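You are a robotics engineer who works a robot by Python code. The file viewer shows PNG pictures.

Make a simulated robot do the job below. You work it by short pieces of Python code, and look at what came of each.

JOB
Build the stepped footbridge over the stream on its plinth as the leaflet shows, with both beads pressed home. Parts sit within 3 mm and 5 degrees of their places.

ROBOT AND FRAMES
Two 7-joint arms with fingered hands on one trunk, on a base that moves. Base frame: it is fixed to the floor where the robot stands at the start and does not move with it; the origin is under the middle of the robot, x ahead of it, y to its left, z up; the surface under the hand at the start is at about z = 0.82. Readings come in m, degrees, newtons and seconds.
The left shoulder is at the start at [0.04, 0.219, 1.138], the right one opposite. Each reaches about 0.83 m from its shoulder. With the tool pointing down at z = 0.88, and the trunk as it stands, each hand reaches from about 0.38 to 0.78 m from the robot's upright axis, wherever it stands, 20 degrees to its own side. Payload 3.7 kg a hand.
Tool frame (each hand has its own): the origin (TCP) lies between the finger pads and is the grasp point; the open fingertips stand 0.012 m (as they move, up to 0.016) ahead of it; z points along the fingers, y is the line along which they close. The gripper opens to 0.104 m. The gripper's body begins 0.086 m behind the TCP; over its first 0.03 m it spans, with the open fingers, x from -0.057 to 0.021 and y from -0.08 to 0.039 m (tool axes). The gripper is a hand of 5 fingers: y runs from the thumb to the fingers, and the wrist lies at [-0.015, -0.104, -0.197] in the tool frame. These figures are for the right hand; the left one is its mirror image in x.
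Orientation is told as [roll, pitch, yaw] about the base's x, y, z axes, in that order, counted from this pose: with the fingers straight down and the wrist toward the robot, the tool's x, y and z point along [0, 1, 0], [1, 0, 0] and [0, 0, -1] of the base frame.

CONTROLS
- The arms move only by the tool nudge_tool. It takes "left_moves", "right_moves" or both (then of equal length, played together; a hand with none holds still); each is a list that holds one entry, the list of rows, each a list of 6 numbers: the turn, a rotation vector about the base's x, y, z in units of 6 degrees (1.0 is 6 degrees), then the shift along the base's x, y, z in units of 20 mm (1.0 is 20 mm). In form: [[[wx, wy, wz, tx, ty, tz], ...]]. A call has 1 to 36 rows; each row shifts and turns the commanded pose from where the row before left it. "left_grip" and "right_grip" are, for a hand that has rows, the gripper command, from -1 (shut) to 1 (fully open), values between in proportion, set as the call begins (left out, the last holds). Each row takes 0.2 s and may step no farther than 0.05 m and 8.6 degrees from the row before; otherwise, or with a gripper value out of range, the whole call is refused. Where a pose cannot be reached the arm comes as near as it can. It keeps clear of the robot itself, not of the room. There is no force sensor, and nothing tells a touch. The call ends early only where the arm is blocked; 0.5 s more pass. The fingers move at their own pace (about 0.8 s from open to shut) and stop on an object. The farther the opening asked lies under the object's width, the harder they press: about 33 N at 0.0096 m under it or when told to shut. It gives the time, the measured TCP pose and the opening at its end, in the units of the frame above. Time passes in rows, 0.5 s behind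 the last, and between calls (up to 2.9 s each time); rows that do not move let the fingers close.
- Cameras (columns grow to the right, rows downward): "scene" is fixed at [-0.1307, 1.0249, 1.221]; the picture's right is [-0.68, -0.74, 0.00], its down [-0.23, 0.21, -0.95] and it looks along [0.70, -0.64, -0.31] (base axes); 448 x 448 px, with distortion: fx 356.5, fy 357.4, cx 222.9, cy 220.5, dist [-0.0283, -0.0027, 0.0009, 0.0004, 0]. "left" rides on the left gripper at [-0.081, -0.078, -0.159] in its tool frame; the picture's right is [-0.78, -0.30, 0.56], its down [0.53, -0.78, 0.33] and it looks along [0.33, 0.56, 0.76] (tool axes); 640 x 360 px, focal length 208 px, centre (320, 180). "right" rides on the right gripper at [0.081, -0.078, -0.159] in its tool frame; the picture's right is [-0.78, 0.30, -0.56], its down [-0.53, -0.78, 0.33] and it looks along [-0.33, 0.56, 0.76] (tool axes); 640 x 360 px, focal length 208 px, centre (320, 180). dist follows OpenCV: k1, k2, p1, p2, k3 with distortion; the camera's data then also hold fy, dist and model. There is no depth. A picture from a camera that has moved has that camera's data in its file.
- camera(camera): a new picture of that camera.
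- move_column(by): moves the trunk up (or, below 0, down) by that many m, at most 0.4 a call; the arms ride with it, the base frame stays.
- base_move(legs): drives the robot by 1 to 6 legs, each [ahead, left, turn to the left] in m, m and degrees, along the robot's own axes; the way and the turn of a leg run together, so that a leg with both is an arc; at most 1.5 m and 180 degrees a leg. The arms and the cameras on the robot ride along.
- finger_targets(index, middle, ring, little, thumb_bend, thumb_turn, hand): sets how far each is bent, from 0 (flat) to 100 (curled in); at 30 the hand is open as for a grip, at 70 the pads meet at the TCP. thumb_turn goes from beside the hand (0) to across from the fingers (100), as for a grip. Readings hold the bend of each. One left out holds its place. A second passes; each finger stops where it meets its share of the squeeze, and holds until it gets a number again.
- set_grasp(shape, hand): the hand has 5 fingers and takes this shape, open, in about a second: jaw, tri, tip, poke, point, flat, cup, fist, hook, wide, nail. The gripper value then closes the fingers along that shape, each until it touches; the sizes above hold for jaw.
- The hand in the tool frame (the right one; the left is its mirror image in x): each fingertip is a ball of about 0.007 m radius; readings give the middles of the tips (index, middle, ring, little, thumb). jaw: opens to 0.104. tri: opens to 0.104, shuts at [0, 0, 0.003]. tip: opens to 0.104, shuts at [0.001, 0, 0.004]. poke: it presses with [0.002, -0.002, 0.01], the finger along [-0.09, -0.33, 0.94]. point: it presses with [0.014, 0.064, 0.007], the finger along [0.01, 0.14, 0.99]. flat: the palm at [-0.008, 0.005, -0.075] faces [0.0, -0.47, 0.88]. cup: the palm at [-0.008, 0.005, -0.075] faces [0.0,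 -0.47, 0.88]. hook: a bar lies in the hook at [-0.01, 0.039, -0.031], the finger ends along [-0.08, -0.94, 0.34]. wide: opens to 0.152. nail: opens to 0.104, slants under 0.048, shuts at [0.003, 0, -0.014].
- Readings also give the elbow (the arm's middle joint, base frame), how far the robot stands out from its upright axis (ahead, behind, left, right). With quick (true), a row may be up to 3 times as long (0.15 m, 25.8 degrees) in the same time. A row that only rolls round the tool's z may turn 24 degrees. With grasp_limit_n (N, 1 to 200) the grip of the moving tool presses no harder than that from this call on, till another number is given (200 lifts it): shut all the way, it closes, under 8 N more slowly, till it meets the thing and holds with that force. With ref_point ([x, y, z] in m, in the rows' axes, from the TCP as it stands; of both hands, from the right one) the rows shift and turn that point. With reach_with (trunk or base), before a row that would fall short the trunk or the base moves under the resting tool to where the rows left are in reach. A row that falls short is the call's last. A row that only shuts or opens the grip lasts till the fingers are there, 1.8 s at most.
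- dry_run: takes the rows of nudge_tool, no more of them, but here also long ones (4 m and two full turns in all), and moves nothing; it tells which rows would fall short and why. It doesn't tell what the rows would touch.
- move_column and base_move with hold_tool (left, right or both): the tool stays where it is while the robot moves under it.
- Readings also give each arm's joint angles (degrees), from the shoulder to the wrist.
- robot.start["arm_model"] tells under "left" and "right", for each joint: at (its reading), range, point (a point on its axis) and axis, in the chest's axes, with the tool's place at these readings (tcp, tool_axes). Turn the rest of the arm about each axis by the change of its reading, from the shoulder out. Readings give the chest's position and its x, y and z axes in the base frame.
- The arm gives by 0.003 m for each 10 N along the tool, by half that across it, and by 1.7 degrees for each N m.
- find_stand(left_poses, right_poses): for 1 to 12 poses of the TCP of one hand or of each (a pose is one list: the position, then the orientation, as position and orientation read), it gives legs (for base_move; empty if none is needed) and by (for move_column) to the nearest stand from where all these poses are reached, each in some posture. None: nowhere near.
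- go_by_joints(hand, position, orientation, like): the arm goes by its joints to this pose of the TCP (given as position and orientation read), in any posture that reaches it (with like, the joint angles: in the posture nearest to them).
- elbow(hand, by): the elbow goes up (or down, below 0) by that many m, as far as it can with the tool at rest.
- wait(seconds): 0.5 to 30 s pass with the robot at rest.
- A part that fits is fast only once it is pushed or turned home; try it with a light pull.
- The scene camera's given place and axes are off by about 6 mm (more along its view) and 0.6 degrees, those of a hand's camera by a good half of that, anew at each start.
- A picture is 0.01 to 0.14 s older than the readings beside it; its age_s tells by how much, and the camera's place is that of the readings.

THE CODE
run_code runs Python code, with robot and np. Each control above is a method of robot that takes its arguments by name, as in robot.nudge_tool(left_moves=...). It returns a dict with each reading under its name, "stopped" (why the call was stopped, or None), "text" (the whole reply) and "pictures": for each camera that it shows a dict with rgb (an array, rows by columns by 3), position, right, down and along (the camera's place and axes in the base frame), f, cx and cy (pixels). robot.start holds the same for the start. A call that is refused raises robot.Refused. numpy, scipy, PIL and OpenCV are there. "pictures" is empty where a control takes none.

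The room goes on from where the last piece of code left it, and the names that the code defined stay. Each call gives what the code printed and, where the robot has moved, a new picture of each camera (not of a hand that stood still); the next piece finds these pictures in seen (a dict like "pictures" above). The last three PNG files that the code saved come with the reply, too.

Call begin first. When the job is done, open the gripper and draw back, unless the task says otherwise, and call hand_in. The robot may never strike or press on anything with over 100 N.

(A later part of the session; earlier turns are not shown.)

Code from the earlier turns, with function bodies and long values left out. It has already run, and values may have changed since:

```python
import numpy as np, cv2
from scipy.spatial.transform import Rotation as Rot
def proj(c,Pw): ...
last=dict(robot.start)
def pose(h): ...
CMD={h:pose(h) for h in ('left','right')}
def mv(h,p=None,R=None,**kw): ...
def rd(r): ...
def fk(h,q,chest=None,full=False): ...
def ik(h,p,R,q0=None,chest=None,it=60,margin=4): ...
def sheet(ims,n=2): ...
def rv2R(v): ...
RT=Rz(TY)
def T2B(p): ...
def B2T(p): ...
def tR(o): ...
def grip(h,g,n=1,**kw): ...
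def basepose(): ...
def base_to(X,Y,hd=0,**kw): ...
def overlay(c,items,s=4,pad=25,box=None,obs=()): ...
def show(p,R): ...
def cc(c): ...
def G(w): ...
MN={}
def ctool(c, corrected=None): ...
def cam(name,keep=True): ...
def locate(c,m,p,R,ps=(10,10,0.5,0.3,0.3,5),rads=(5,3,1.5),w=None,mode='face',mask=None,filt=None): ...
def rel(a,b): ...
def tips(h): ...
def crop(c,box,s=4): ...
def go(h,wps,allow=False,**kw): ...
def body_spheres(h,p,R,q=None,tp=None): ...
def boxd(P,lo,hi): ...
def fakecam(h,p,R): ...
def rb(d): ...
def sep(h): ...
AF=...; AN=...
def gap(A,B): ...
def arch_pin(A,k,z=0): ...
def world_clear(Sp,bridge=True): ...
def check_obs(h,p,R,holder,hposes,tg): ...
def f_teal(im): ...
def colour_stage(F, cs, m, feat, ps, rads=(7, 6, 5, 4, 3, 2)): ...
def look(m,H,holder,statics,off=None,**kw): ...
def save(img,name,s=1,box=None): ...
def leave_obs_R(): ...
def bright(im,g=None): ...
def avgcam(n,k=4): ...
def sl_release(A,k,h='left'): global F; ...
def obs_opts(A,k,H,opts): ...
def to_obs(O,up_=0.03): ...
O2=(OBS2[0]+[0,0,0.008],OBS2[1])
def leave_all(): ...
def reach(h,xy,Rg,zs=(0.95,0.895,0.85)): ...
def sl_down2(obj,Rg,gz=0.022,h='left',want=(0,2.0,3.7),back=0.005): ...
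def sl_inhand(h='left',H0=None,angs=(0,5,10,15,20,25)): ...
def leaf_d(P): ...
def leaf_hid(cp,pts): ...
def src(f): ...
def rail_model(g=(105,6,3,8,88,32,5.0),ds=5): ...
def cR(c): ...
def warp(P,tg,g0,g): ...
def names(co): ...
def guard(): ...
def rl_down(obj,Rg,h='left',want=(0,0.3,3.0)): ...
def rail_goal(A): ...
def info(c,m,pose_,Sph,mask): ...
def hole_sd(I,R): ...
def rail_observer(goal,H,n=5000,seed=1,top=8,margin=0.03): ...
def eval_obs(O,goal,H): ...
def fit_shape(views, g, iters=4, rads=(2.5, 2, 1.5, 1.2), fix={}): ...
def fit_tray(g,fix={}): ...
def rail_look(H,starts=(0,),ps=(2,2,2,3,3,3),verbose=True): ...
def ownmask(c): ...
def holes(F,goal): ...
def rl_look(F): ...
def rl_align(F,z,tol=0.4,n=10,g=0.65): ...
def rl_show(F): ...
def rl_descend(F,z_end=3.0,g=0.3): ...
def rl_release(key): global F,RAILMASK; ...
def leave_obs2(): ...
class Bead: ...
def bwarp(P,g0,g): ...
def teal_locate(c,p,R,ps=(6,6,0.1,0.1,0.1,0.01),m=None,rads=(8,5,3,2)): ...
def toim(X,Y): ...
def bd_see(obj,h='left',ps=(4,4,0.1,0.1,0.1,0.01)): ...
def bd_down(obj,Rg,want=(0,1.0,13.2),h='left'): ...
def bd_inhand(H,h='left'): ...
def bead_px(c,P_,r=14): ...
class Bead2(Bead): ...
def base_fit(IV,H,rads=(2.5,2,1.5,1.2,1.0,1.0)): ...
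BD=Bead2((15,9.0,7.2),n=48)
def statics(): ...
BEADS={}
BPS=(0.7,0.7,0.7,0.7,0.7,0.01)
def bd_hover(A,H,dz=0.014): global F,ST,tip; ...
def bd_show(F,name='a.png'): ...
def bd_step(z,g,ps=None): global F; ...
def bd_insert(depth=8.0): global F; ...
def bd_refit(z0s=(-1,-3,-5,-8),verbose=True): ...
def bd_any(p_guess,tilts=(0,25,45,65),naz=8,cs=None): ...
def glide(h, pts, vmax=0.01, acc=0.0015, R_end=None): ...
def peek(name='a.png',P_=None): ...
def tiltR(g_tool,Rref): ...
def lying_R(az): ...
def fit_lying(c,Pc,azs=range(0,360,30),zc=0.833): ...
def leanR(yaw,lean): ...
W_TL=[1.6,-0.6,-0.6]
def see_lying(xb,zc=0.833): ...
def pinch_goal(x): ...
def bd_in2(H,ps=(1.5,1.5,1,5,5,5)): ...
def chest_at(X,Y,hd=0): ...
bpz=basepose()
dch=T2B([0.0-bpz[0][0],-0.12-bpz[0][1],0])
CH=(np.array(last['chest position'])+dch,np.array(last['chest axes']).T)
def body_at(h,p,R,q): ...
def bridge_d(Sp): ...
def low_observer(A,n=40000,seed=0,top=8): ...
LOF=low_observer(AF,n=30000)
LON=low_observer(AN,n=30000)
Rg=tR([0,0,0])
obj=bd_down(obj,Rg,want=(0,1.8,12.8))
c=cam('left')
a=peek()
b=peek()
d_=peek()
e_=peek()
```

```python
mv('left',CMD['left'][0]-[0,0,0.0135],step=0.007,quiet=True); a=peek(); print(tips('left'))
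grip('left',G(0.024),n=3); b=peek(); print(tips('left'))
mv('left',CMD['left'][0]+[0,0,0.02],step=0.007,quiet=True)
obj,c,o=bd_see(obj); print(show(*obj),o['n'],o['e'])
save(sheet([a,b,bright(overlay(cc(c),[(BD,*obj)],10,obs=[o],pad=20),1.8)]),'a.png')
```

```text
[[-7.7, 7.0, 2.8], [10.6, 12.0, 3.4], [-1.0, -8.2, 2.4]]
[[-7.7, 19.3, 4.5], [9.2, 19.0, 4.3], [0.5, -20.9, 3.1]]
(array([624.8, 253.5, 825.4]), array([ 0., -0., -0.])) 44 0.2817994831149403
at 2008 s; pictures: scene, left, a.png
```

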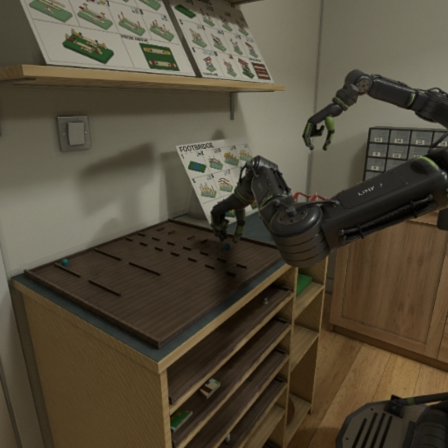

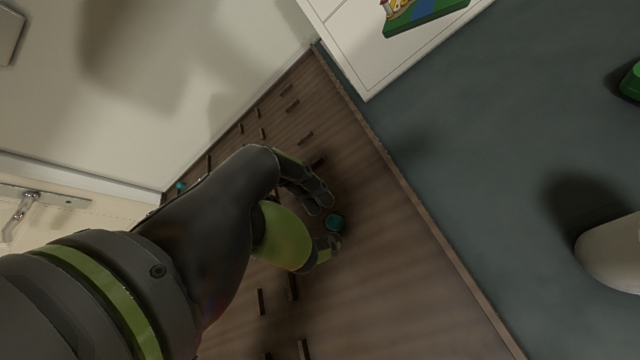

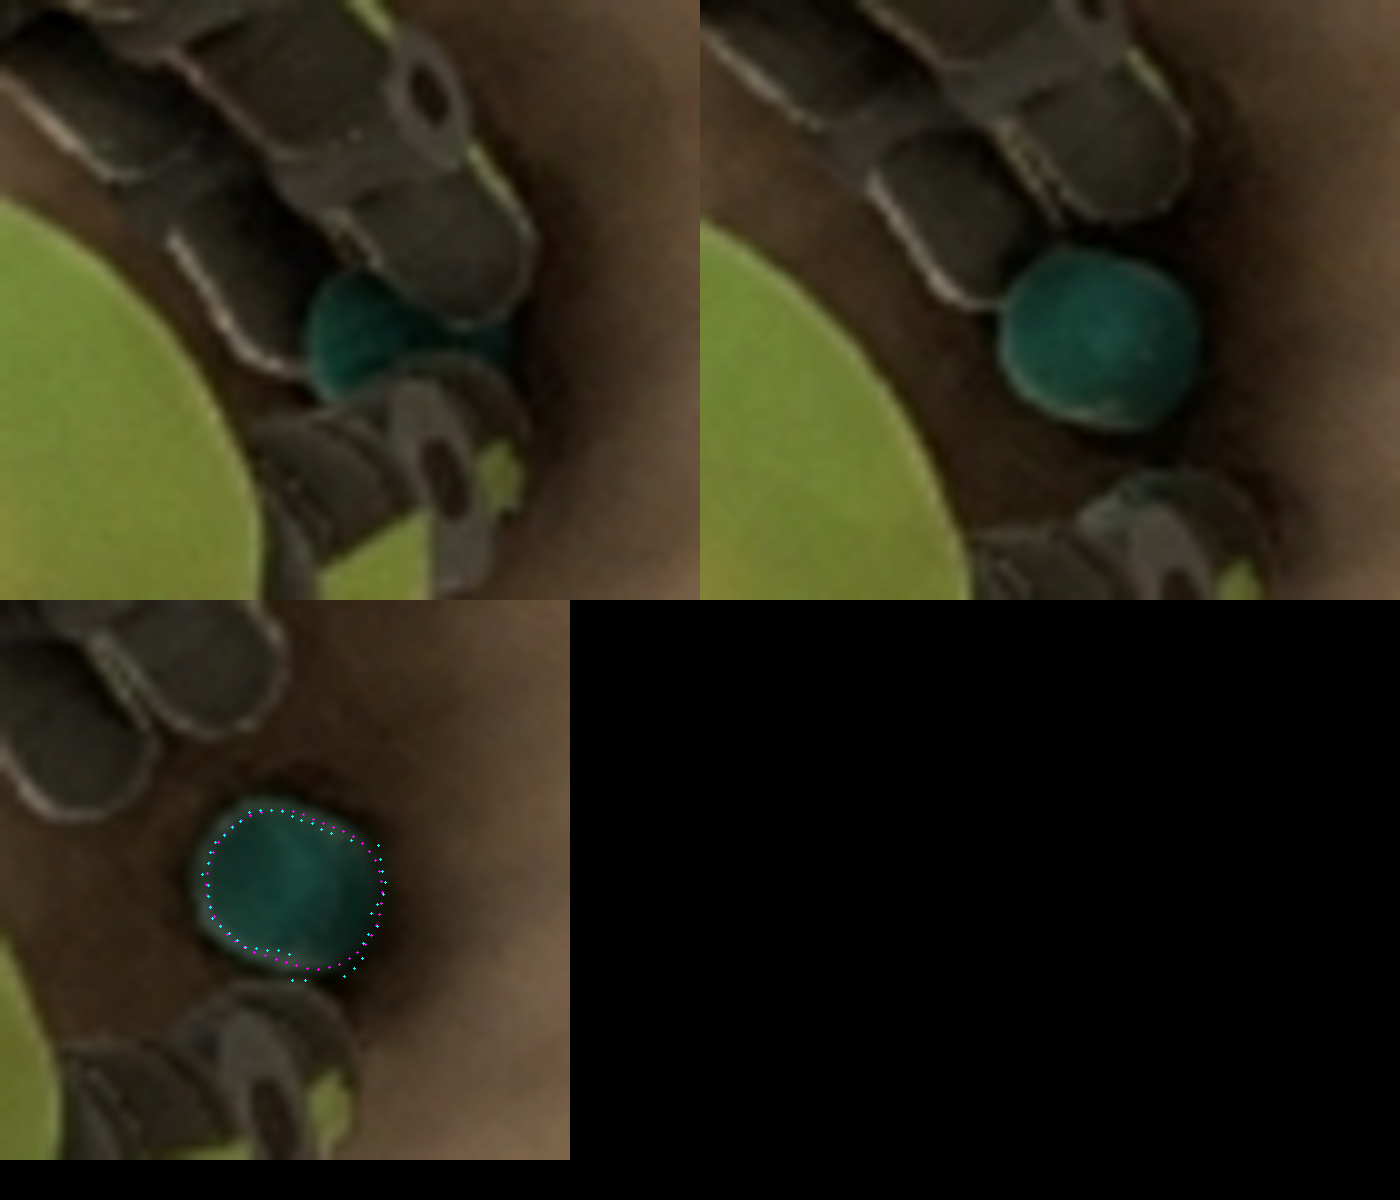

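```python
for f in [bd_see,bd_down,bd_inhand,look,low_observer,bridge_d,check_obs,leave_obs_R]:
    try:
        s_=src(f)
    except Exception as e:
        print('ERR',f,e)
print('O2',B2T(O2[0]),O2[1]); print(len(LOF),len(LON)); print(BEADS, BPS)
print({k:v for k,v in last.items() if k not in('pictures','text')})
c=cam('scene'); save(cv2.resize(c['rgb'],None,fx=2,fy=2,interpolation=cv2.INTER_CUBIC),'a.png'); c=cam('left'); save(bright(cv2.resize(c['rgb'],None,fx=2,fy=2,interpolation=cv2.INTER_CUBIC),1.6),'b.png')
```

```text
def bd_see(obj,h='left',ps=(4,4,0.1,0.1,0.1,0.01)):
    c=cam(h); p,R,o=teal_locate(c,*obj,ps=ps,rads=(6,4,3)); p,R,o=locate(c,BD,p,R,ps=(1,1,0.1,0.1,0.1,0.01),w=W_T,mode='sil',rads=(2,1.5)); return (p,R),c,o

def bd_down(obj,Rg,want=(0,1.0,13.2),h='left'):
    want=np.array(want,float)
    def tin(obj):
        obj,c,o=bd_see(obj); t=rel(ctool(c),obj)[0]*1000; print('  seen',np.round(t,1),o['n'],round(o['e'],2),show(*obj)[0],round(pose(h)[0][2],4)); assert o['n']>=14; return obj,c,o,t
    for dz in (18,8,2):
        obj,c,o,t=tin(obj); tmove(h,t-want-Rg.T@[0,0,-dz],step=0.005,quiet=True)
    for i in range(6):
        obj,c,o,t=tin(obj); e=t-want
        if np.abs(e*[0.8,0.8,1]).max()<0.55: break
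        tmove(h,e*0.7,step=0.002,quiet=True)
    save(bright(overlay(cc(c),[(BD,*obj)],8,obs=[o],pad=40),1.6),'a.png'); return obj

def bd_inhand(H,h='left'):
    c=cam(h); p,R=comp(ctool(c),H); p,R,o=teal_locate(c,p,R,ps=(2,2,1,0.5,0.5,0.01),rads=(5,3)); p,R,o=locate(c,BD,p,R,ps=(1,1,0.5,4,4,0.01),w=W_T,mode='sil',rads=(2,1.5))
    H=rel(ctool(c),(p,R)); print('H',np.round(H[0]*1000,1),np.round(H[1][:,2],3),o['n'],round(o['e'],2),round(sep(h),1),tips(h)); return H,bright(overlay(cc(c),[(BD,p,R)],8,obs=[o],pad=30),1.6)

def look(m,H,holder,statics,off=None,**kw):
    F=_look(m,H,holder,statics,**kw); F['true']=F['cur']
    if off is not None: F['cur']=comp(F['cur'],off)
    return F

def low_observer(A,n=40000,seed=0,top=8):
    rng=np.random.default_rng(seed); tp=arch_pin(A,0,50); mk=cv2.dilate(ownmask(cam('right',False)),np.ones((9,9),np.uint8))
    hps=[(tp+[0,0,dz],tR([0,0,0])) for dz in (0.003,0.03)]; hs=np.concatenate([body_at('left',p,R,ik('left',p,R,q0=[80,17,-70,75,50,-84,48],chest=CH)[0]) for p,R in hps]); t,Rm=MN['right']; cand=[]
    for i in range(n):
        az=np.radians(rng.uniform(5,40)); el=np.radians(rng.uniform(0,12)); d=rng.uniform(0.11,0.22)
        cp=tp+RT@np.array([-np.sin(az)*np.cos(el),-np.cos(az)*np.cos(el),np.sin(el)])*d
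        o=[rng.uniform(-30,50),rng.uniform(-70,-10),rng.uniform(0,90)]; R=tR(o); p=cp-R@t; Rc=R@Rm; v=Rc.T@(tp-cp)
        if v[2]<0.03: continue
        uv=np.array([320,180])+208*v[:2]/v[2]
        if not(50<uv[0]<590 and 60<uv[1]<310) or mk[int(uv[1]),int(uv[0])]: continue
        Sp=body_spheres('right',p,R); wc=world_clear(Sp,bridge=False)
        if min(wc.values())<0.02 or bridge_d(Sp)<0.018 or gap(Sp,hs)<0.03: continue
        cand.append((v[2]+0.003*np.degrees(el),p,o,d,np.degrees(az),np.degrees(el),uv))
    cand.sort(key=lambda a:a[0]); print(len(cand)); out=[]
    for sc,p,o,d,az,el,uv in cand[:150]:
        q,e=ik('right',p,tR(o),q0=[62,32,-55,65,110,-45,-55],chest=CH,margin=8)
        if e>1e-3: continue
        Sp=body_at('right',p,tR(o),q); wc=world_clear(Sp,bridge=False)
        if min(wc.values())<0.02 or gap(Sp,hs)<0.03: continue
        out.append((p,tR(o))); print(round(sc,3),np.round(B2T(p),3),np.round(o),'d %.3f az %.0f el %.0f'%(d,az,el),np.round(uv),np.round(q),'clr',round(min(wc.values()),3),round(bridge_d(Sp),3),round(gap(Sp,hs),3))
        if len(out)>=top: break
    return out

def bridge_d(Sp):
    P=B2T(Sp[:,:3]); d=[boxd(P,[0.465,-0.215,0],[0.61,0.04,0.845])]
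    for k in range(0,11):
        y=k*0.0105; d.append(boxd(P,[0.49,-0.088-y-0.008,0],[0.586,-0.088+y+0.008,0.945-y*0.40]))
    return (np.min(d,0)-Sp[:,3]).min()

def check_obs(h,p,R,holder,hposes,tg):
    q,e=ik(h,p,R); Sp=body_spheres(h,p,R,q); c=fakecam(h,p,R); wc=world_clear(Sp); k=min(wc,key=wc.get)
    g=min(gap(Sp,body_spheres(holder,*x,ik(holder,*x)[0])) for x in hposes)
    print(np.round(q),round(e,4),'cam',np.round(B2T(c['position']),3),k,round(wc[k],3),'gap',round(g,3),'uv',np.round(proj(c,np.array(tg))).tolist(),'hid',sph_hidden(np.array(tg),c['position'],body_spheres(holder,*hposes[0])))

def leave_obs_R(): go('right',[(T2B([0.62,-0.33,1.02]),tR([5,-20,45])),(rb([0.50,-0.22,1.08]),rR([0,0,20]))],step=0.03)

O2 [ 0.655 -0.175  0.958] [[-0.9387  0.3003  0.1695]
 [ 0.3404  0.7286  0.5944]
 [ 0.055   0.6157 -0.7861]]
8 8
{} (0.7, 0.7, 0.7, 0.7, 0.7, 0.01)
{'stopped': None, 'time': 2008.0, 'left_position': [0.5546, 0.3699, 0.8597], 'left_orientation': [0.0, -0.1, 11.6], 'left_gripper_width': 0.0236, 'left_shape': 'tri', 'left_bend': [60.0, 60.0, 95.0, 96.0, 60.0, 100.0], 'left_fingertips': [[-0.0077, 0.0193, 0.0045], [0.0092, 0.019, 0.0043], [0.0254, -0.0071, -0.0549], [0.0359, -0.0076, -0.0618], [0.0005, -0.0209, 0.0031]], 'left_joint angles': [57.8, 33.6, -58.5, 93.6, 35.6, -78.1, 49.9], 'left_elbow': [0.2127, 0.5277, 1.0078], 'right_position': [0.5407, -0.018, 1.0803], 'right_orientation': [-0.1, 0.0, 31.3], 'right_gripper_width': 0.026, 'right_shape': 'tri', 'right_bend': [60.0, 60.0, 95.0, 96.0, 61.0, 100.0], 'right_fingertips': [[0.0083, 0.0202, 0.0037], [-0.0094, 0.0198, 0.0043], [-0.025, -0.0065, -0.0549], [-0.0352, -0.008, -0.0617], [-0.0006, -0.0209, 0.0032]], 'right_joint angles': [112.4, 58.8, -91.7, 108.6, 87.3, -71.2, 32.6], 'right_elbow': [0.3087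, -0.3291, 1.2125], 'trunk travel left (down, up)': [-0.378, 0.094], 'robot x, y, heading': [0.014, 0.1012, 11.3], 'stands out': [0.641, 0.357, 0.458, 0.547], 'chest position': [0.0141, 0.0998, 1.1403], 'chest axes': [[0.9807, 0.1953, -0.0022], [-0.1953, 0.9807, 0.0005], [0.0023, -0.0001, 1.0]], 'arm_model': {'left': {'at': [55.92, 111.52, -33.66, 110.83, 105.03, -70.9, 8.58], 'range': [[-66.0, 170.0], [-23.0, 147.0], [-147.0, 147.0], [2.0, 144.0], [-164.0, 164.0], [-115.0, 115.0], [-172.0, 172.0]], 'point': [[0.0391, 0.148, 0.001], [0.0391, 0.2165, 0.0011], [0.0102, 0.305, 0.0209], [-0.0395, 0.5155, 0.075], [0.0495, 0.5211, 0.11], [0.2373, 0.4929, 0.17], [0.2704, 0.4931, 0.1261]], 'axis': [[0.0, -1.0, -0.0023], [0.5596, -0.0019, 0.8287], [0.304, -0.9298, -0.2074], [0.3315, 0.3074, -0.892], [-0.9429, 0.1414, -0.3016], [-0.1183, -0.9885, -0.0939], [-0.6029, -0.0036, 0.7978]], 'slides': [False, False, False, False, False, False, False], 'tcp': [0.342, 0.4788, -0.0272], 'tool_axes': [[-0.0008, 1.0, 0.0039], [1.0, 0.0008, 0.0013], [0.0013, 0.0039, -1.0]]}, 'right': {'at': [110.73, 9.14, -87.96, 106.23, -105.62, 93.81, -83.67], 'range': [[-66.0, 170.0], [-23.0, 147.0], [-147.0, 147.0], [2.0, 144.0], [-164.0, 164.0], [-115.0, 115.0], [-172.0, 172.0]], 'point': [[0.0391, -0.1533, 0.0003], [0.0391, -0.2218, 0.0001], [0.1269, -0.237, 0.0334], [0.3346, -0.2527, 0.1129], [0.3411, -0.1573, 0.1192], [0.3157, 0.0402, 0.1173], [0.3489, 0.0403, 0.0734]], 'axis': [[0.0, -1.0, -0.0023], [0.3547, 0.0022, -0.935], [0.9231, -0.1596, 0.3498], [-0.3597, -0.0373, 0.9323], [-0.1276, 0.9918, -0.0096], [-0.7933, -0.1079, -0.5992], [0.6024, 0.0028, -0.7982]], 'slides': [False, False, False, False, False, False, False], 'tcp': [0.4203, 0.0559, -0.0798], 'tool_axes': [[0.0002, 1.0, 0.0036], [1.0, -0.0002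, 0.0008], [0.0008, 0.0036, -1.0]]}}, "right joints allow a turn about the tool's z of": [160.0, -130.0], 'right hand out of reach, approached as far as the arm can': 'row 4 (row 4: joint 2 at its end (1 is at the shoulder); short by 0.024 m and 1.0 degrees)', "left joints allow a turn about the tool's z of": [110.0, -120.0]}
at 2008 s; pictures: a.png, b.png
```

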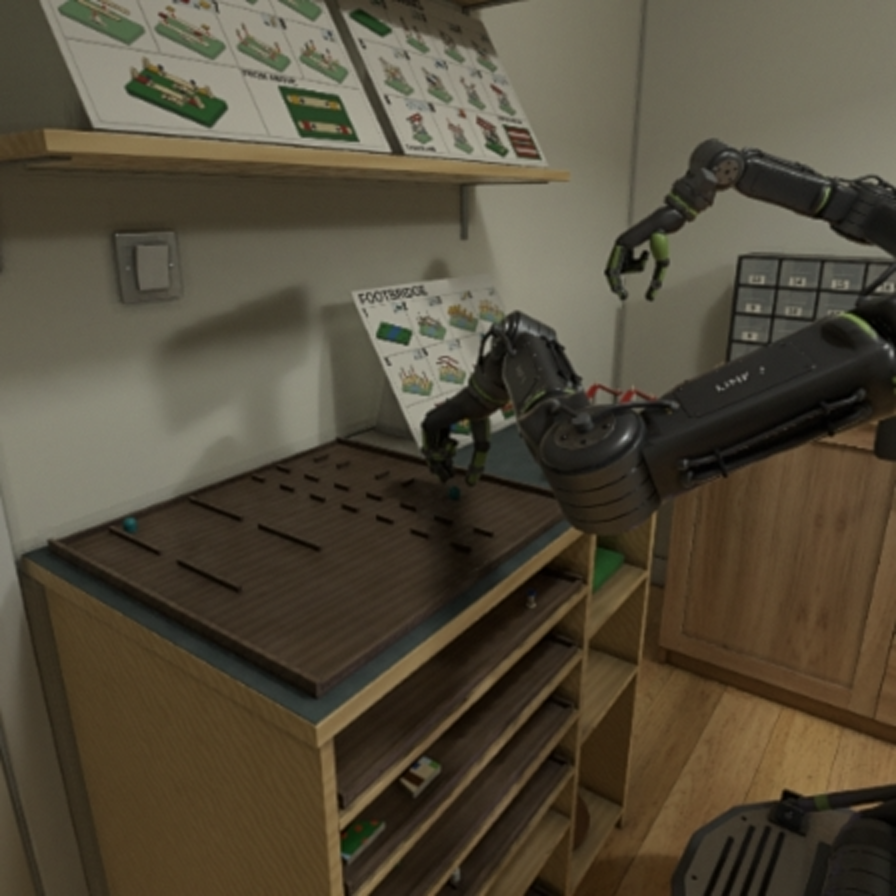

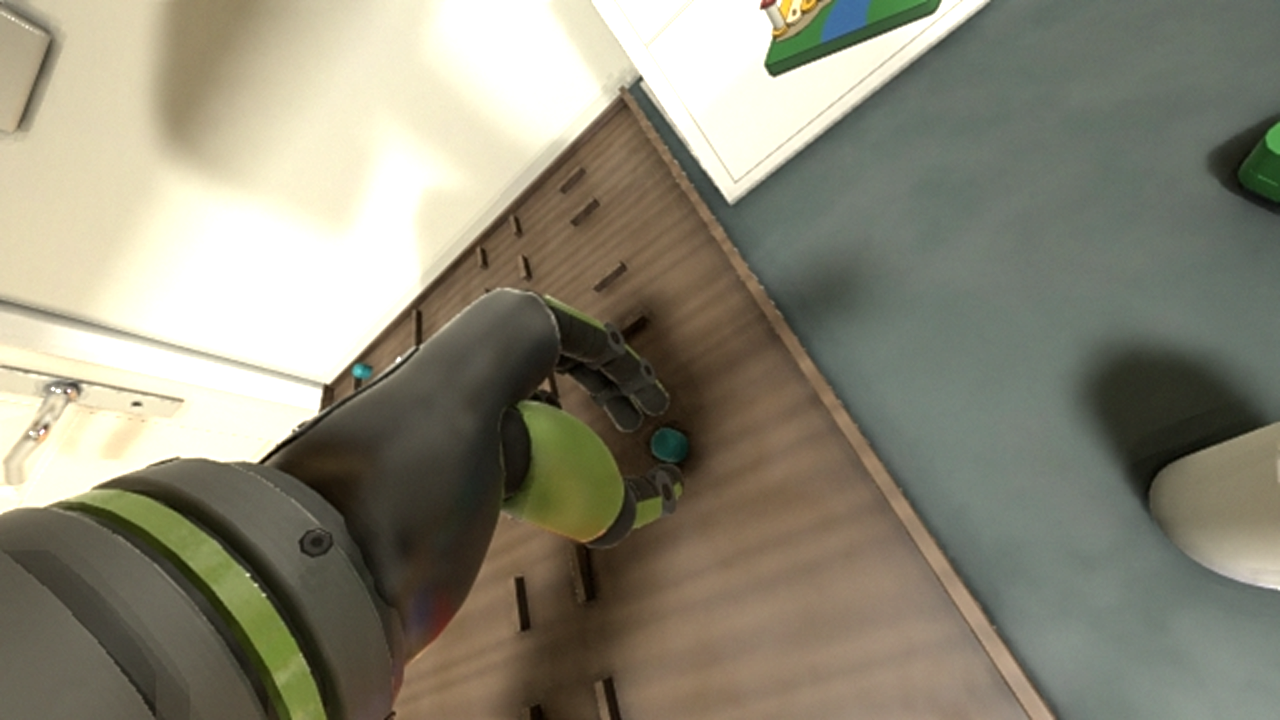

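```python
Rg=CMD['left'][1].copy(); print(np.round(Rg-tR([0,0,0]),3).max())
grip('left',G(0.024),1,grasp_limit_n=8)
obj,c,o=bd_see(obj); print(show(*obj),o['n'],o['e'])
obj=bd_down(obj,Rg,want=(0,1.8,12.8))
print(tips('left'))
```

```text
0.0
(array([624.3, 253. , 825.4]), array([ 0., -0., -0.])) 46 0.20163946308131384
  seen [ 1.9  5.5 35.6] 40 0.3 [624.1 253.1 825.4] 0.8596
  seen [-0.3  1.3 29.6] 44 0.3 [622.9 251.7 825.3] 0.8541
  seen [ 0.5  1.  21.7] 43 0.26 [623.7 253.1 825.3] 0.8467
  seen [-1.1  2.4 15.2] 34 0.32 [623.5 251.6 825.3] 0.8403
  seen [-0.4  1.3 12.3] 37 0.36 [623.3 250.8 825.3] 0.8394
[[-7.7, 19.3, 4.5], [9.2, 19.0, 4.3], [0.5, -20.9, 3.1]]
at 2011 s; pictures: scene, left, a.png
```

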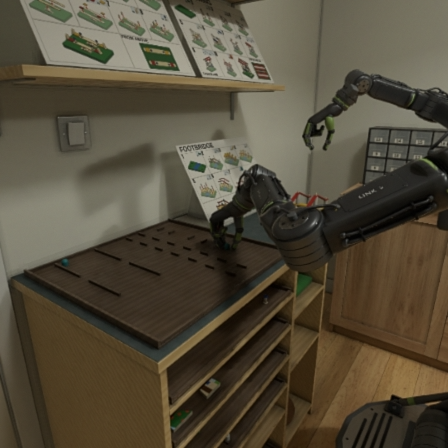

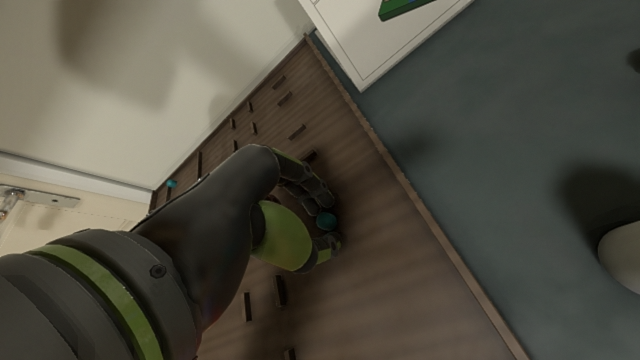

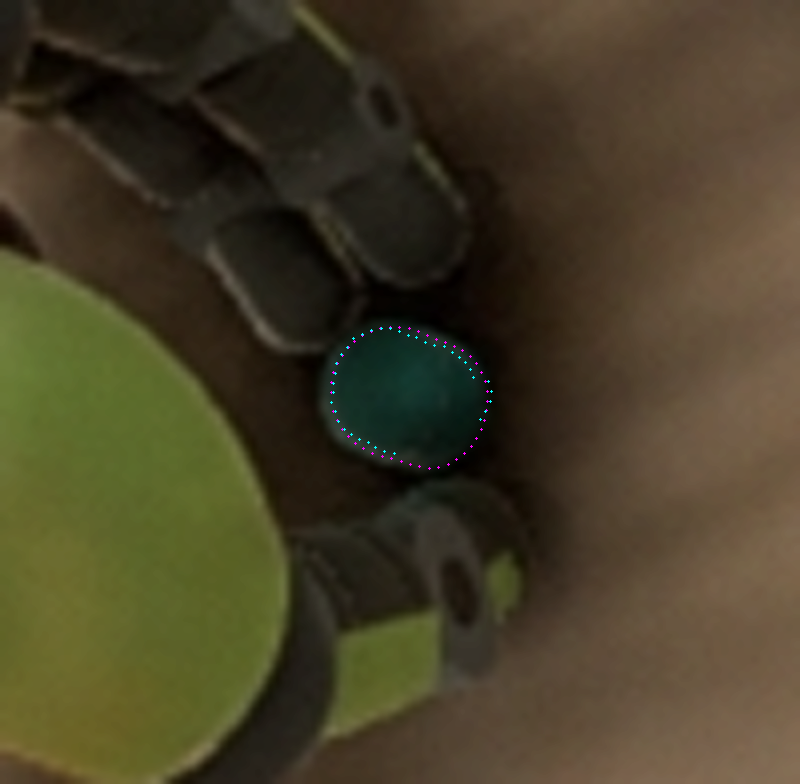

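```python
c=avgcam('left')
p,R=obj
for w in ([1.6,-0.6,-0.6],[0.0,1,0.6],[1,-1,-0.6]):
    p2,R2,o=locate(c,BD,p,R,ps=(2,2,0.1,0.1,0.1,0.01),w=w,mode='sil',rads=(3,2,1.5)); print(w,np.round(rel(ctool(c),(p2,R2))[0]*1000,1),o['n'],round(o['e'],2))
u,v=proj(c,p+[0,0,0.008]); u=int(u);v=int(v)
a=cv2.resize(c['rgb'][v-18:v+18,u-18:u+18],None,fx=20,fy=20,interpolation=cv2.INTER_CUBIC)
f=c['rgb'].astype(np.float32)[v-18:v+18,u-18:u+18]; t=(f[...,1]+f[...,2])/2-f[...,0]; t=np.clip((t+15)*5,0,255).astype(np.uint8)
b=cv2.cvtColor(cv2.resize(t,None,fx=20,fy=20,interpolation=cv2.INTER_CUBIC),cv2.COLOR_GRAY2RGB)
save(np.hstack([bright(a,2.2),b]),'a.png')
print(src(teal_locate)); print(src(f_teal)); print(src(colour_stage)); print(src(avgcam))
```

```text
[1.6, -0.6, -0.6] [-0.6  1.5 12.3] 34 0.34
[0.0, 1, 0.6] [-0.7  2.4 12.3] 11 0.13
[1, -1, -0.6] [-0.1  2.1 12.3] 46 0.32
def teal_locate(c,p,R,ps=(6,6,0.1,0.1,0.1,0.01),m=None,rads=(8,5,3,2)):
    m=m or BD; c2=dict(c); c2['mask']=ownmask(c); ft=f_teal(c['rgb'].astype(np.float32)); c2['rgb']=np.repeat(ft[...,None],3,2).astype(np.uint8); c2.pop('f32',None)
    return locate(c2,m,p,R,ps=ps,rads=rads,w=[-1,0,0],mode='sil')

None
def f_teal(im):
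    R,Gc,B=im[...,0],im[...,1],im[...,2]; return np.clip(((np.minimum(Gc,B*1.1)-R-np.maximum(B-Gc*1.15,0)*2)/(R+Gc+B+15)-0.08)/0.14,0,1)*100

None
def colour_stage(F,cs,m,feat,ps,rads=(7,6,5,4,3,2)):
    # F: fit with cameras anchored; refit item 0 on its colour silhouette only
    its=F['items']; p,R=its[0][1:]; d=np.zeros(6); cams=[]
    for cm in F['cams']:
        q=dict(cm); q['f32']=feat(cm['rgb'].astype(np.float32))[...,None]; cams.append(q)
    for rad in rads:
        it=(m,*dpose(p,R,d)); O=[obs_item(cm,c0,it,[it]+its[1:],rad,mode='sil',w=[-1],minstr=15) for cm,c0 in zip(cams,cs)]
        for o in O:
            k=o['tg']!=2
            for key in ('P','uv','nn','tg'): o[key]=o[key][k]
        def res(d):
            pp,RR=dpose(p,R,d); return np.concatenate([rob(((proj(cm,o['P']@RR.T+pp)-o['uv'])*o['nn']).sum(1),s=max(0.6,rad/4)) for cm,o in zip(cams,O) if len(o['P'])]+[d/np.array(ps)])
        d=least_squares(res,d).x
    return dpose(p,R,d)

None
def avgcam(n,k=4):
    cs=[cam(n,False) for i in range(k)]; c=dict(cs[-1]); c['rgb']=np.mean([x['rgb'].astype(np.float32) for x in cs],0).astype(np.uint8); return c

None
at 2011 s; pictures: a.png
```

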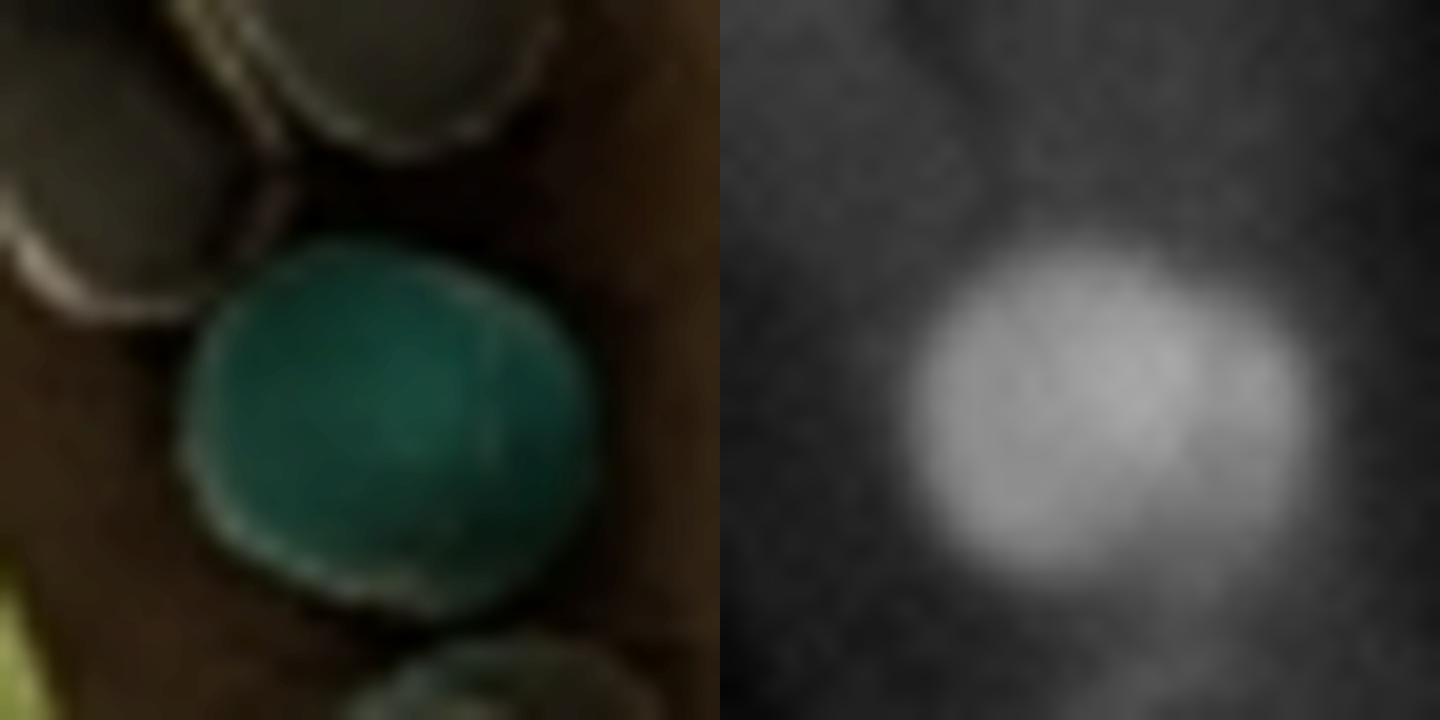

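```python
ims=[]
def pk():
    c=cam('left'); return bright(crop(c,(295,195,355,245),8),2.0)
for w in (0.018,0.0145,0.011,0.0075):
    grip('left',G(w),2,grasp_limit_n=8); print(w,round(sep('left'),1),tips('left')); ims.append(pk())
mv('left',CMD['left'][0]+[0,0,0.02],step=0.003,quiet=True); print(round(sep('left'),1),tips('left')); ims.append(pk())
rd(robot.wait(seconds=3)); print(round(sep('left'),1),tips('left')); ims.append(pk())
save(np.vstack([np.hstack(ims[:3]),np.hstack(ims[3:])]),'a.png')
```

```text
0.018 32.5 [[-7.9, 16.4, 3.3], [8.6, 15.8, 3.6], [1.3, -16.4, 3.0]]
0.0145 29.9 [[-8.5, 14.8, 4.8], [8.8, 14.8, 4.3], [0.2, -15.1, 2.9]]
0.011 27.2 [[-9.0, 13.6, 5.2], [9.6, 12.9, 3.9], [-0.2, -14.0, 2.3]]
0.0075 23.0 [[-9.5, 11.5, 3.8], [8.6, 11.5, 3.0], [0.0, -11.5, 2.1]]
24.1 [[-9.5, 11.5, 3.8], [8.6, 11.5, 3.0], [0.5, -12.6, 2.4]]
23.4 [[-8.3, 11.0, 4.3], [8.5, 10.7, 3.2], [0.5, -12.6, 2.4]]
at 2020 s; pictures: scene, left, a.png
```

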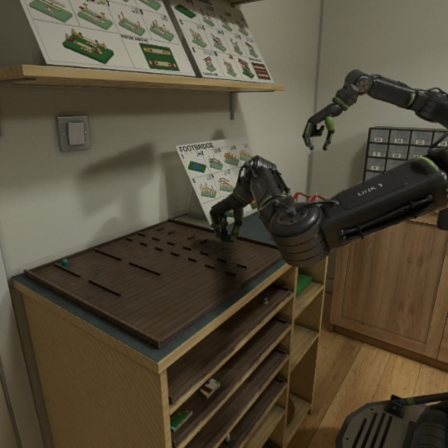

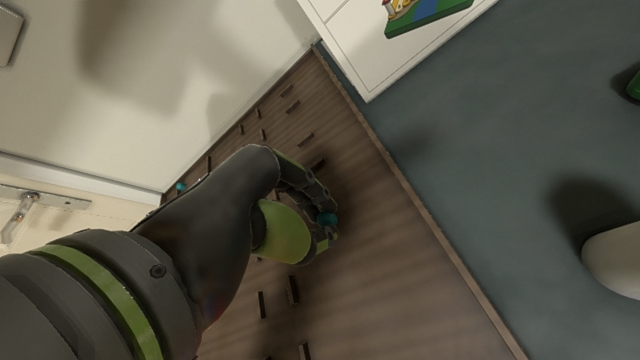

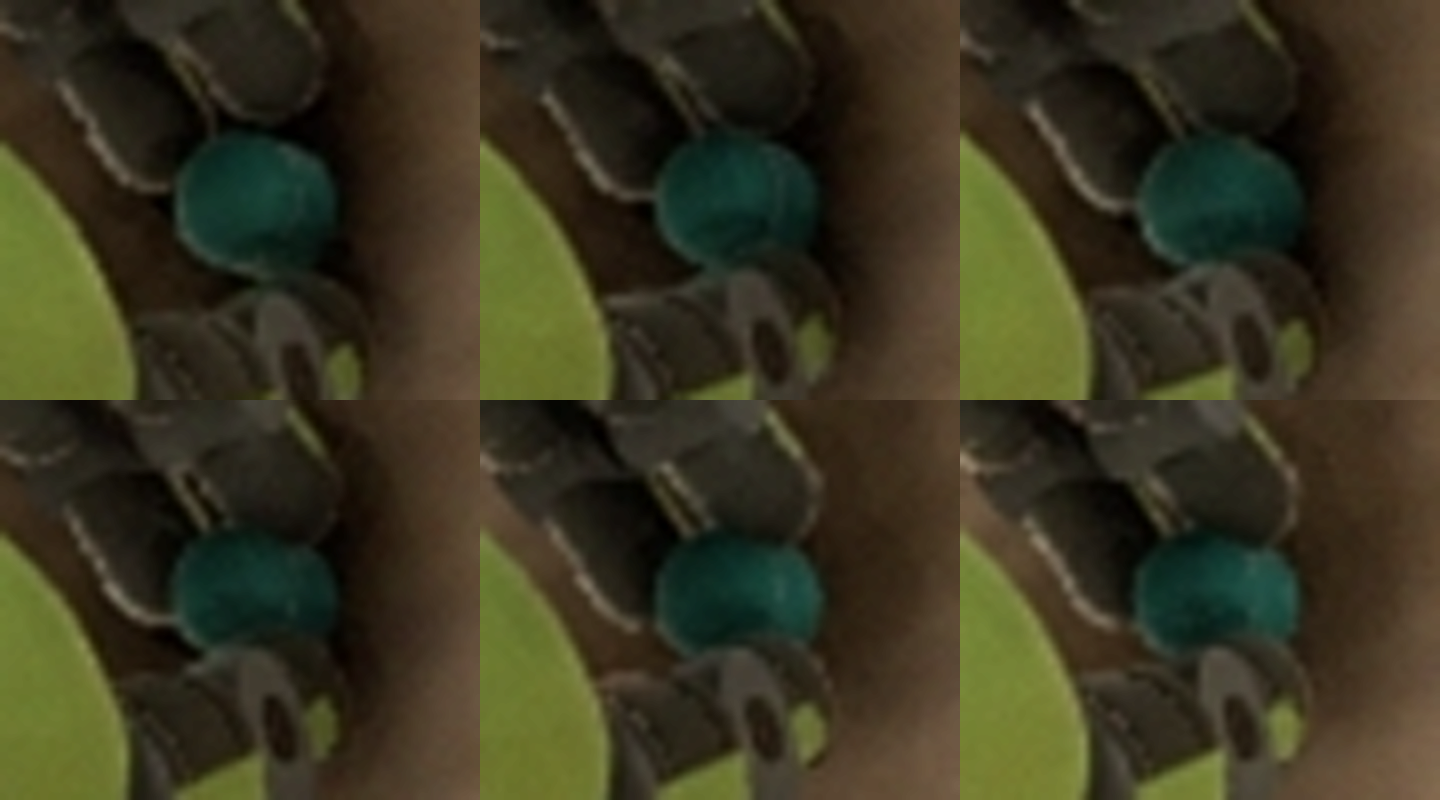

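```python
ims=[]
rd(robot.wait(seconds=4)); print(round(sep('left'),1),tips('left')); ims.append(pk())
H=(np.array([-0.5e-3,1.5e-3,12e-3]),Rg.T@RT)
H,im=bd_in2(H); save(im,'b.png')
glide('left',[np.r_[CMD['left'][0][:2],1.04],rb([0.52,0.20,1.06])],vmax=0.015,acc=0.003); print(round(sep('left'),1),tips('left')); ims.append(pk())
base_to(0,-0.12,0); print(round(sep('left'),1),tips('left')); ims.append(pk())
save(np.hstack(ims),'a.png')
```

```text
21.8 [[-8.3, 11.0, 4.3], [8.5, 10.7, 3.2], [0.5, -11.0, 2.5]]
H [-0.9  2.7 12.4] [-0.05  0.01 -1.  ] ctr [-1.3  2.8  4.9] 30 0.15 21.8
21 rows
22.0 [[-8.3, 11.0, 4.3], [8.5, 10.7, 3.2], [-0.5, -11.1, 2.5]]
base (array([-0.0022, -0.1215]), -0.40000000000000036) t 2030.7 [0.573, 0.356, 0.492, 0.549]
21.8 [[-8.3, 11.0, 4.3], [8.5, 10.7, 3.2], [0.4, -11.0, 1.5]]
at 2031 s; pictures: scene, right, left, b.png, a.png
```

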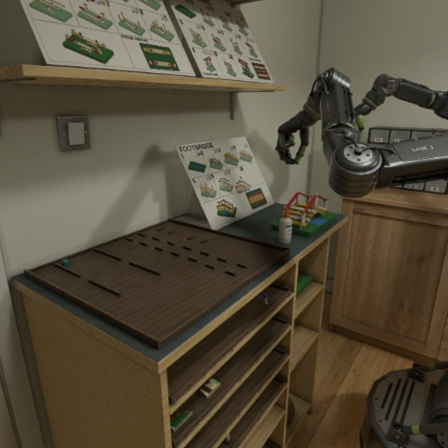

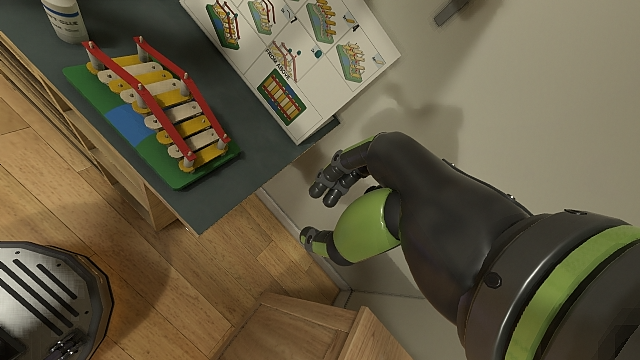

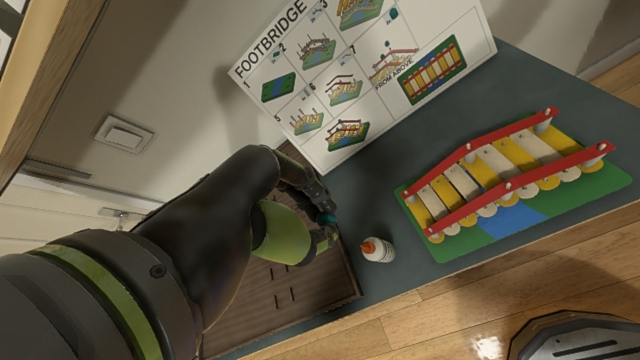

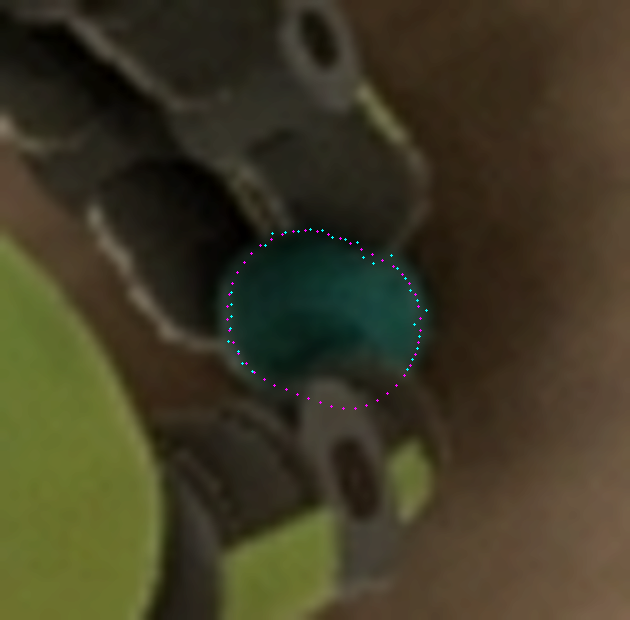

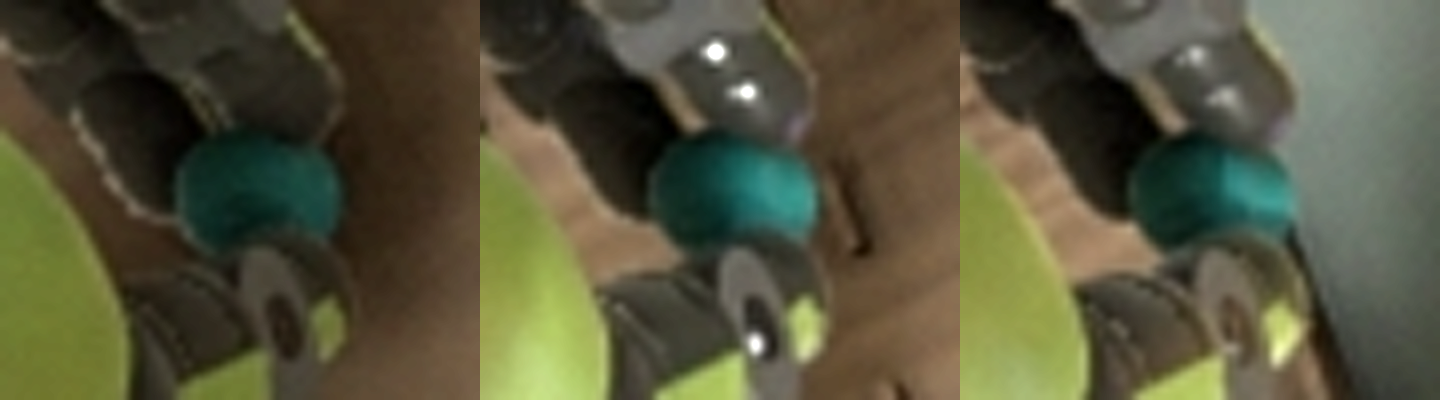

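```python
to_obs(O2)
for L,A in ((LOF,AF),(LON,AN)):
    for p,R in L:
        c=fakecam('right',p,R); tp_=arch_pin(A,0,50); d=RT.T@(c['position']-tp_); Sp=body_spheres('right',p,R); wc=world_clear(Sp,bridge=False); k=min(wc,key=wc.get)
        r=go('right',[(p+[0,0,0.04],R),(p,R)],step=0.02,dry=True,quiet=True,allow=True)
        print(np.round(B2T(p),3),'d %.3f az %.0f el %.0f'%(np.linalg.norm(d),np.degrees(np.arctan2(-d[0],-d[1])),np.degrees(np.arcsin(d[2]/np.linalg.norm(d)))),np.round(proj(c,tp_)),k,round(wc[k],3),round(bridge_d(Sp),3),r.get('bad'),str(r.get('text'))[:120])
print(round(sep('left'),1))
```

```text
right t=2034.2 [ 0.6742 -0.0396  0.9562] [  3.9 -37.8  67.8] err mm [-2.6  0.1 -1.8] deg [-0.2  0.   0.1] w 0.026
7 every row is in reach
right fingertips at the last pose, as now bent (base frame): [[0.739, 0.044, 0.947], [0.754, 0.035, 0.947], [0.736, -0.029, 0.951], [0.743, -0.04, 0.954], [0.737, 0.022, 0.911]]
[ 0.731 -0.123  0.933] d 0.116 az 8 el 3 [63. 68.] leaflet 0.05 0.018 None every row is in reach
right fingertips at the last pose, as now bent (base frame): [[0.739, 0.044, 0.947], [0.754, 0.035
7 every row is in reach
right fingertips at the last pose, as now bent (base frame): [[0.737, 0.019, 0.967], [0.752, 0.009, 0.968], [0.732, -0.054, 0.968], [0.738, -0.066, 0.97], [0.738, -0.002, 0.93]]
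[ 0.726 -0.147  0.953] d 0.137 az 10 el 1 [61. 70.] leaflet 0.063 0.023 None every row is in reach
right fingertips at the last pose, as now bent (base frame): [[0.737, 0.019, 0.967], [0.752, 0.009
7 every row is in reach
right fingertips at the last pose, as now bent (base frame): [[0.731, 0.032, 0.89], [0.746, 0.023, 0.885], [0.729, -0.041, 0.896], [0.735, -0.052, 0.896], [0.716, 0.01, 0.858]]
[ 0.716 -0.132  0.877] d 0.123 az 10 el 3 [70. 78.] table 0.03 0.022 None every row is in reach
right fingertips at the last pose, as now bent (base frame): [[0.731, 0.032, 0.89], [0.746, 0.023,
8 every row is in reach
right fingertips at the last pose, as now bent (base frame): [[0.726, 0.06, 0.966], [0.743, 0.052, 0.966], [0.729, -0.013, 0.965], [0.736, -0.024, 0.966], [0.726, 0.04, 0.929]]
[ 0.724 -0.104  0.951] d 0.110 az 9 el 6 [ 73. 126.] leaflet 0.065 0.021 None every row is in reach
right fingertips at the last pose, as now bent (base frame): [[0.726, 0.06, 0.966], [0.743, 0.052,
8 every row is in reach
right fingertips at the last pose, as now bent (base frame): [[0.731, -0.009, 0.931], [0.743, -0.021, 0.926], [0.71, -0.079, 0.925], [0.713, -0.091, 0.924], [0.716, -0.022, 0.894]]
[ 0.706 -0.169  0.915] d 0.128 az 25 el 3 [ 54. 128.] table 0.051 0.02 None every row is in reach
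right fingertips at the last pose, as now bent (base frame): [[0.731, -0.009, 0.931], [0.743, -0.0
7 every row is in reach
right fingertips at the last pose, as now bent (base frame): [[0.731, 0.001, 0.954], [0.746, -0.009, 0.955], [0.72, -0.071, 0.958], [0.724, -0.083, 0.961], [0.729, -0.02, 0.919]]
[ 0.715 -0.163  0.94 ] d 0.139 az 17 el 0 [88. 71.] leaflet 0.068 0.021 None every row is in reach
right fingertips at the last pose, as now bent (base frame): [[0.731, 0.001, 0.954], [0.746, -0.00
7 every row is in reach
right fingertips at the last pose, as now bent (base frame): [[0.734, 0.03, 0.961], [0.749, 0.019, 0.962], [0.724, -0.043, 0.966], [0.73, -0.055, 0.969], [0.732, 0.007, 0.926]]
[ 0.723 -0.137  0.948] d 0.117 az 16 el 5 [71. 90.] leaflet 0.065 0.022 None every row is in reach
right fingertips at the last pose, as now bent (base frame): [[0.734, 0.03, 0.961], [0.749, 0.019,
8 every row is in reach
right fingertips at the last pose, as now bent (base frame): [[0.73, 0.059, 0.957], [0.746, 0.051, 0.956], [0.732, -0.014, 0.955], [0.739, -0.025, 0.956], [0.726, 0.04, 0.92]]
[ 0.726 -0.105  0.942] d 0.111 az 9 el 7 [ 64. 132.] leaflet 0.06 0.023 None every row is in reach
right fingertips at the last pose, as now bent (base frame): [[0.73, 0.059, 0.957], [0.746, 0.051,
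6 every row is in reach
right fingertips at the last pose, as now bent (base frame): [[0.677, 0.032, 0.947], [0.692, 0.023, 0.947], [0.674, -0.042, 0.951], [0.68, -0.053, 0.954], [0.674, 0.009, 0.911]]
[ 0.668 -0.123  0.933] d 0.116 az 8 el 3 [63. 68.] table 0.072 0.018 None every row is in reach
right fingertips at the last pose, as now bent (base frame): [[0.677, 0.032, 0.947], [0.692, 0.023
8 every row is in reach
right fingertips at the last pose, as now bent (base frame): [[0.659, -0.025, 0.979], [0.671, -0.038, 0.981], [0.632, -0.093, 0.979], [0.634, -0.105, 0.983], [0.657, -0.046, 0.942]]
[ 0.637 -0.174  0.965] d 0.121 az 31 el 1 [86. 85.] table 0.074 0.031 None every row is in reach
right fingertips at the last pose, as now bent (base frame): [[0.659, -0.025, 0.979], [0.671, -0.0
7 every row is in reach
right fingertips at the last pose, as now bent (base frame): [[0.672, 0.007, 0.966], [0.686, -0.004, 0.966], [0.663, -0.066, 0.965], [0.668, -0.078, 0.967], [0.671, -0.013, 0.929]]
[ 0.659 -0.145  0.951] d 0.126 az 15 el 1 [66. 83.] table 0.071 0.021 None every row is in reach
right fingertips at the last pose, as now bent (base frame): [[0.672, 0.007, 0.966], [0.686, -0.00
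7 every row is in reach
right fingertips at the last pose, as now bent (base frame): [[0.664, 0.03, 0.989], [0.68, 0.022, 0.992], [0.663, -0.043, 0.988], [0.668, -0.054, 0.991], [0.67, 0.01, 0.953]]
[ 0.659 -0.121  0.975] d 0.118 az 10 el 2 [66. 93.] table 0.078 0.018 None every row is in reach
right fingertips at the last pose, as now bent (base frame): [[0.664, 0.03, 0.989], [0.68, 0.022, 
7 every row is in reach
right fingertips at the last pose, as now bent (base frame): [[0.665, 0.004, 0.972], [0.679, -0.007, 0.973], [0.652, -0.068, 0.968], [0.657, -0.081, 0.97], [0.663, -0.014, 0.934]]
[ 0.651 -0.146  0.957] d 0.120 az 21 el 1 [ 75. 114.] table 0.065 0.025 None every row is in reach
right fingertips at the last pose, as now bent (base frame): [[0.665, 0.004, 0.972], [0.679, -0.00
8 every row is in reach
right fingertips at the last pose, as now bent (base frame): [[0.654, -0.012, 0.967], [0.666, -0.026, 0.97], [0.628, -0.08, 0.972], [0.63, -0.093, 0.975], [0.65, -0.034, 0.932]]
[ 0.635 -0.161  0.954] d 0.113 az 35 el 1 [127. 101.] table 0.073 0.019 None every row is in reach
right fingertips at the last pose, as now bent (base frame): [[0.654, -0.012, 0.967], [0.666, -0.0
7 every row is in reach
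right fingertips at the last pose, as now bent (base frame): [[0.661, 0.02, 0.985], [0.676, 0.01, 0.987], [0.653, -0.053, 0.983], [0.658, -0.065, 0.985], [0.664, 0.001, 0.948]]
[ 0.652 -0.131  0.971] d 0.115 az 18 el 3 [ 76. 118.] table 0.073 0.023 None every row is in reach
right fingertips at the last pose, as now bent (base frame): [[0.661, 0.02, 0.985], [0.676, 0.01, 
7 every row is in reach
right fingertips at the last pose, as now bent (base frame): [[0.675, 0.006, 0.967], [0.69, -0.003, 0.968], [0.67, -0.067, 0.968], [0.676, -0.078, 0.97], [0.676, -0.014, 0.93]]
[ 0.663 -0.147  0.953] d 0.137 az 10 el 1 [61. 70.] table 0.079 0.024 None every row is in reach
right fingertips at the last pose, as now bent (base frame): [[0.675, 0.006, 0.967], [0.69, -0.003
23.4
at 2034 s; pictures: scene, right
```

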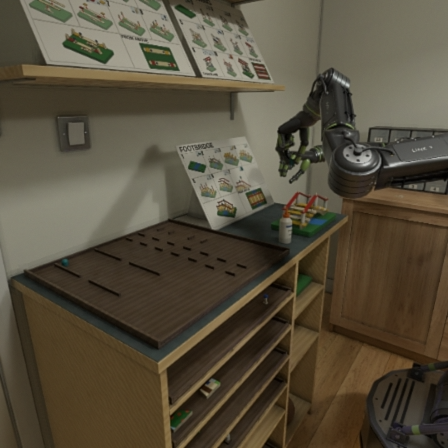

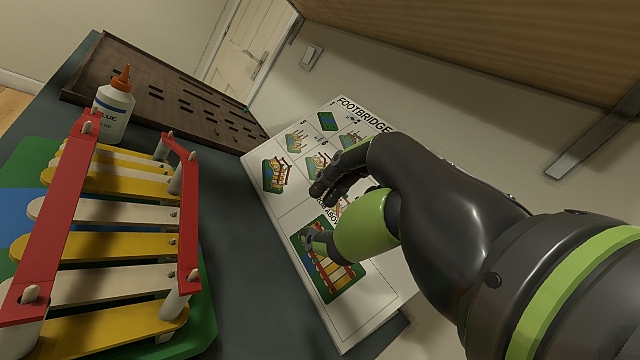

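```python
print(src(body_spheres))
LO=LOF[5]
Sp=body_spheres('right',*LO); d=np.array([bridge_d(Sp[i:i+1]) for i in range(len(Sp))]); k=np.argsort(d)[:5]
for i in k: print(i,np.round(B2T(Sp[i,:3]),3),Sp[i,3],round(d[i],3),np.round(LO[1].T@(Sp[i,:3]-LO[0]),3))
# interpolate the path for clearance
p0_,R0_=CMD['right']; rv=Rot.from_matrix(LO[1]@R0_.T).as_rotvec()
for t in np.linspace(0,1,6):
    p=p0_+(LO[0]+[0,0,0.04]-p0_)*t; R=rv2R(rv*t)@R0_; Sp=body_spheres('right',p,R); wc=world_clear(Sp,bridge=False); k=min(wc,key=wc.get); print(round(t,1),round(bridge_d(Sp),3),k,round(wc[k],3))
```

```text
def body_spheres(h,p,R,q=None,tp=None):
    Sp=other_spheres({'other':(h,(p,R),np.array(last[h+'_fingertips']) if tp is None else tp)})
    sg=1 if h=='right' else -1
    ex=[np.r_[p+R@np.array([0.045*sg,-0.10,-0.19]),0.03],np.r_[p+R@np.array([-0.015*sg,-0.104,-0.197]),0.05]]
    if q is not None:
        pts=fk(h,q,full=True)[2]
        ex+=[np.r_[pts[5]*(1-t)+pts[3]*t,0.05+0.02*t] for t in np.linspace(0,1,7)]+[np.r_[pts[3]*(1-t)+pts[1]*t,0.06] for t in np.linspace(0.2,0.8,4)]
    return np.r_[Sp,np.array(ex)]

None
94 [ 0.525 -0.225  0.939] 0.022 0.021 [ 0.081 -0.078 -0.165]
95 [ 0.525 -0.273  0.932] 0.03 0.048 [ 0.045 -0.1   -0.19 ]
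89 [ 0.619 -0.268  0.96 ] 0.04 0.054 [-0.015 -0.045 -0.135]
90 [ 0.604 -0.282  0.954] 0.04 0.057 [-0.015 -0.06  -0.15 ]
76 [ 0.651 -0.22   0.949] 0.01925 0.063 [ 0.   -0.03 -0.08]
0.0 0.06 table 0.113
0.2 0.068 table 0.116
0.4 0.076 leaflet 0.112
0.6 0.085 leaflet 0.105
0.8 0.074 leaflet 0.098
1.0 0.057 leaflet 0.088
at 2034 s; pictures: none, as the robot has not moved
```

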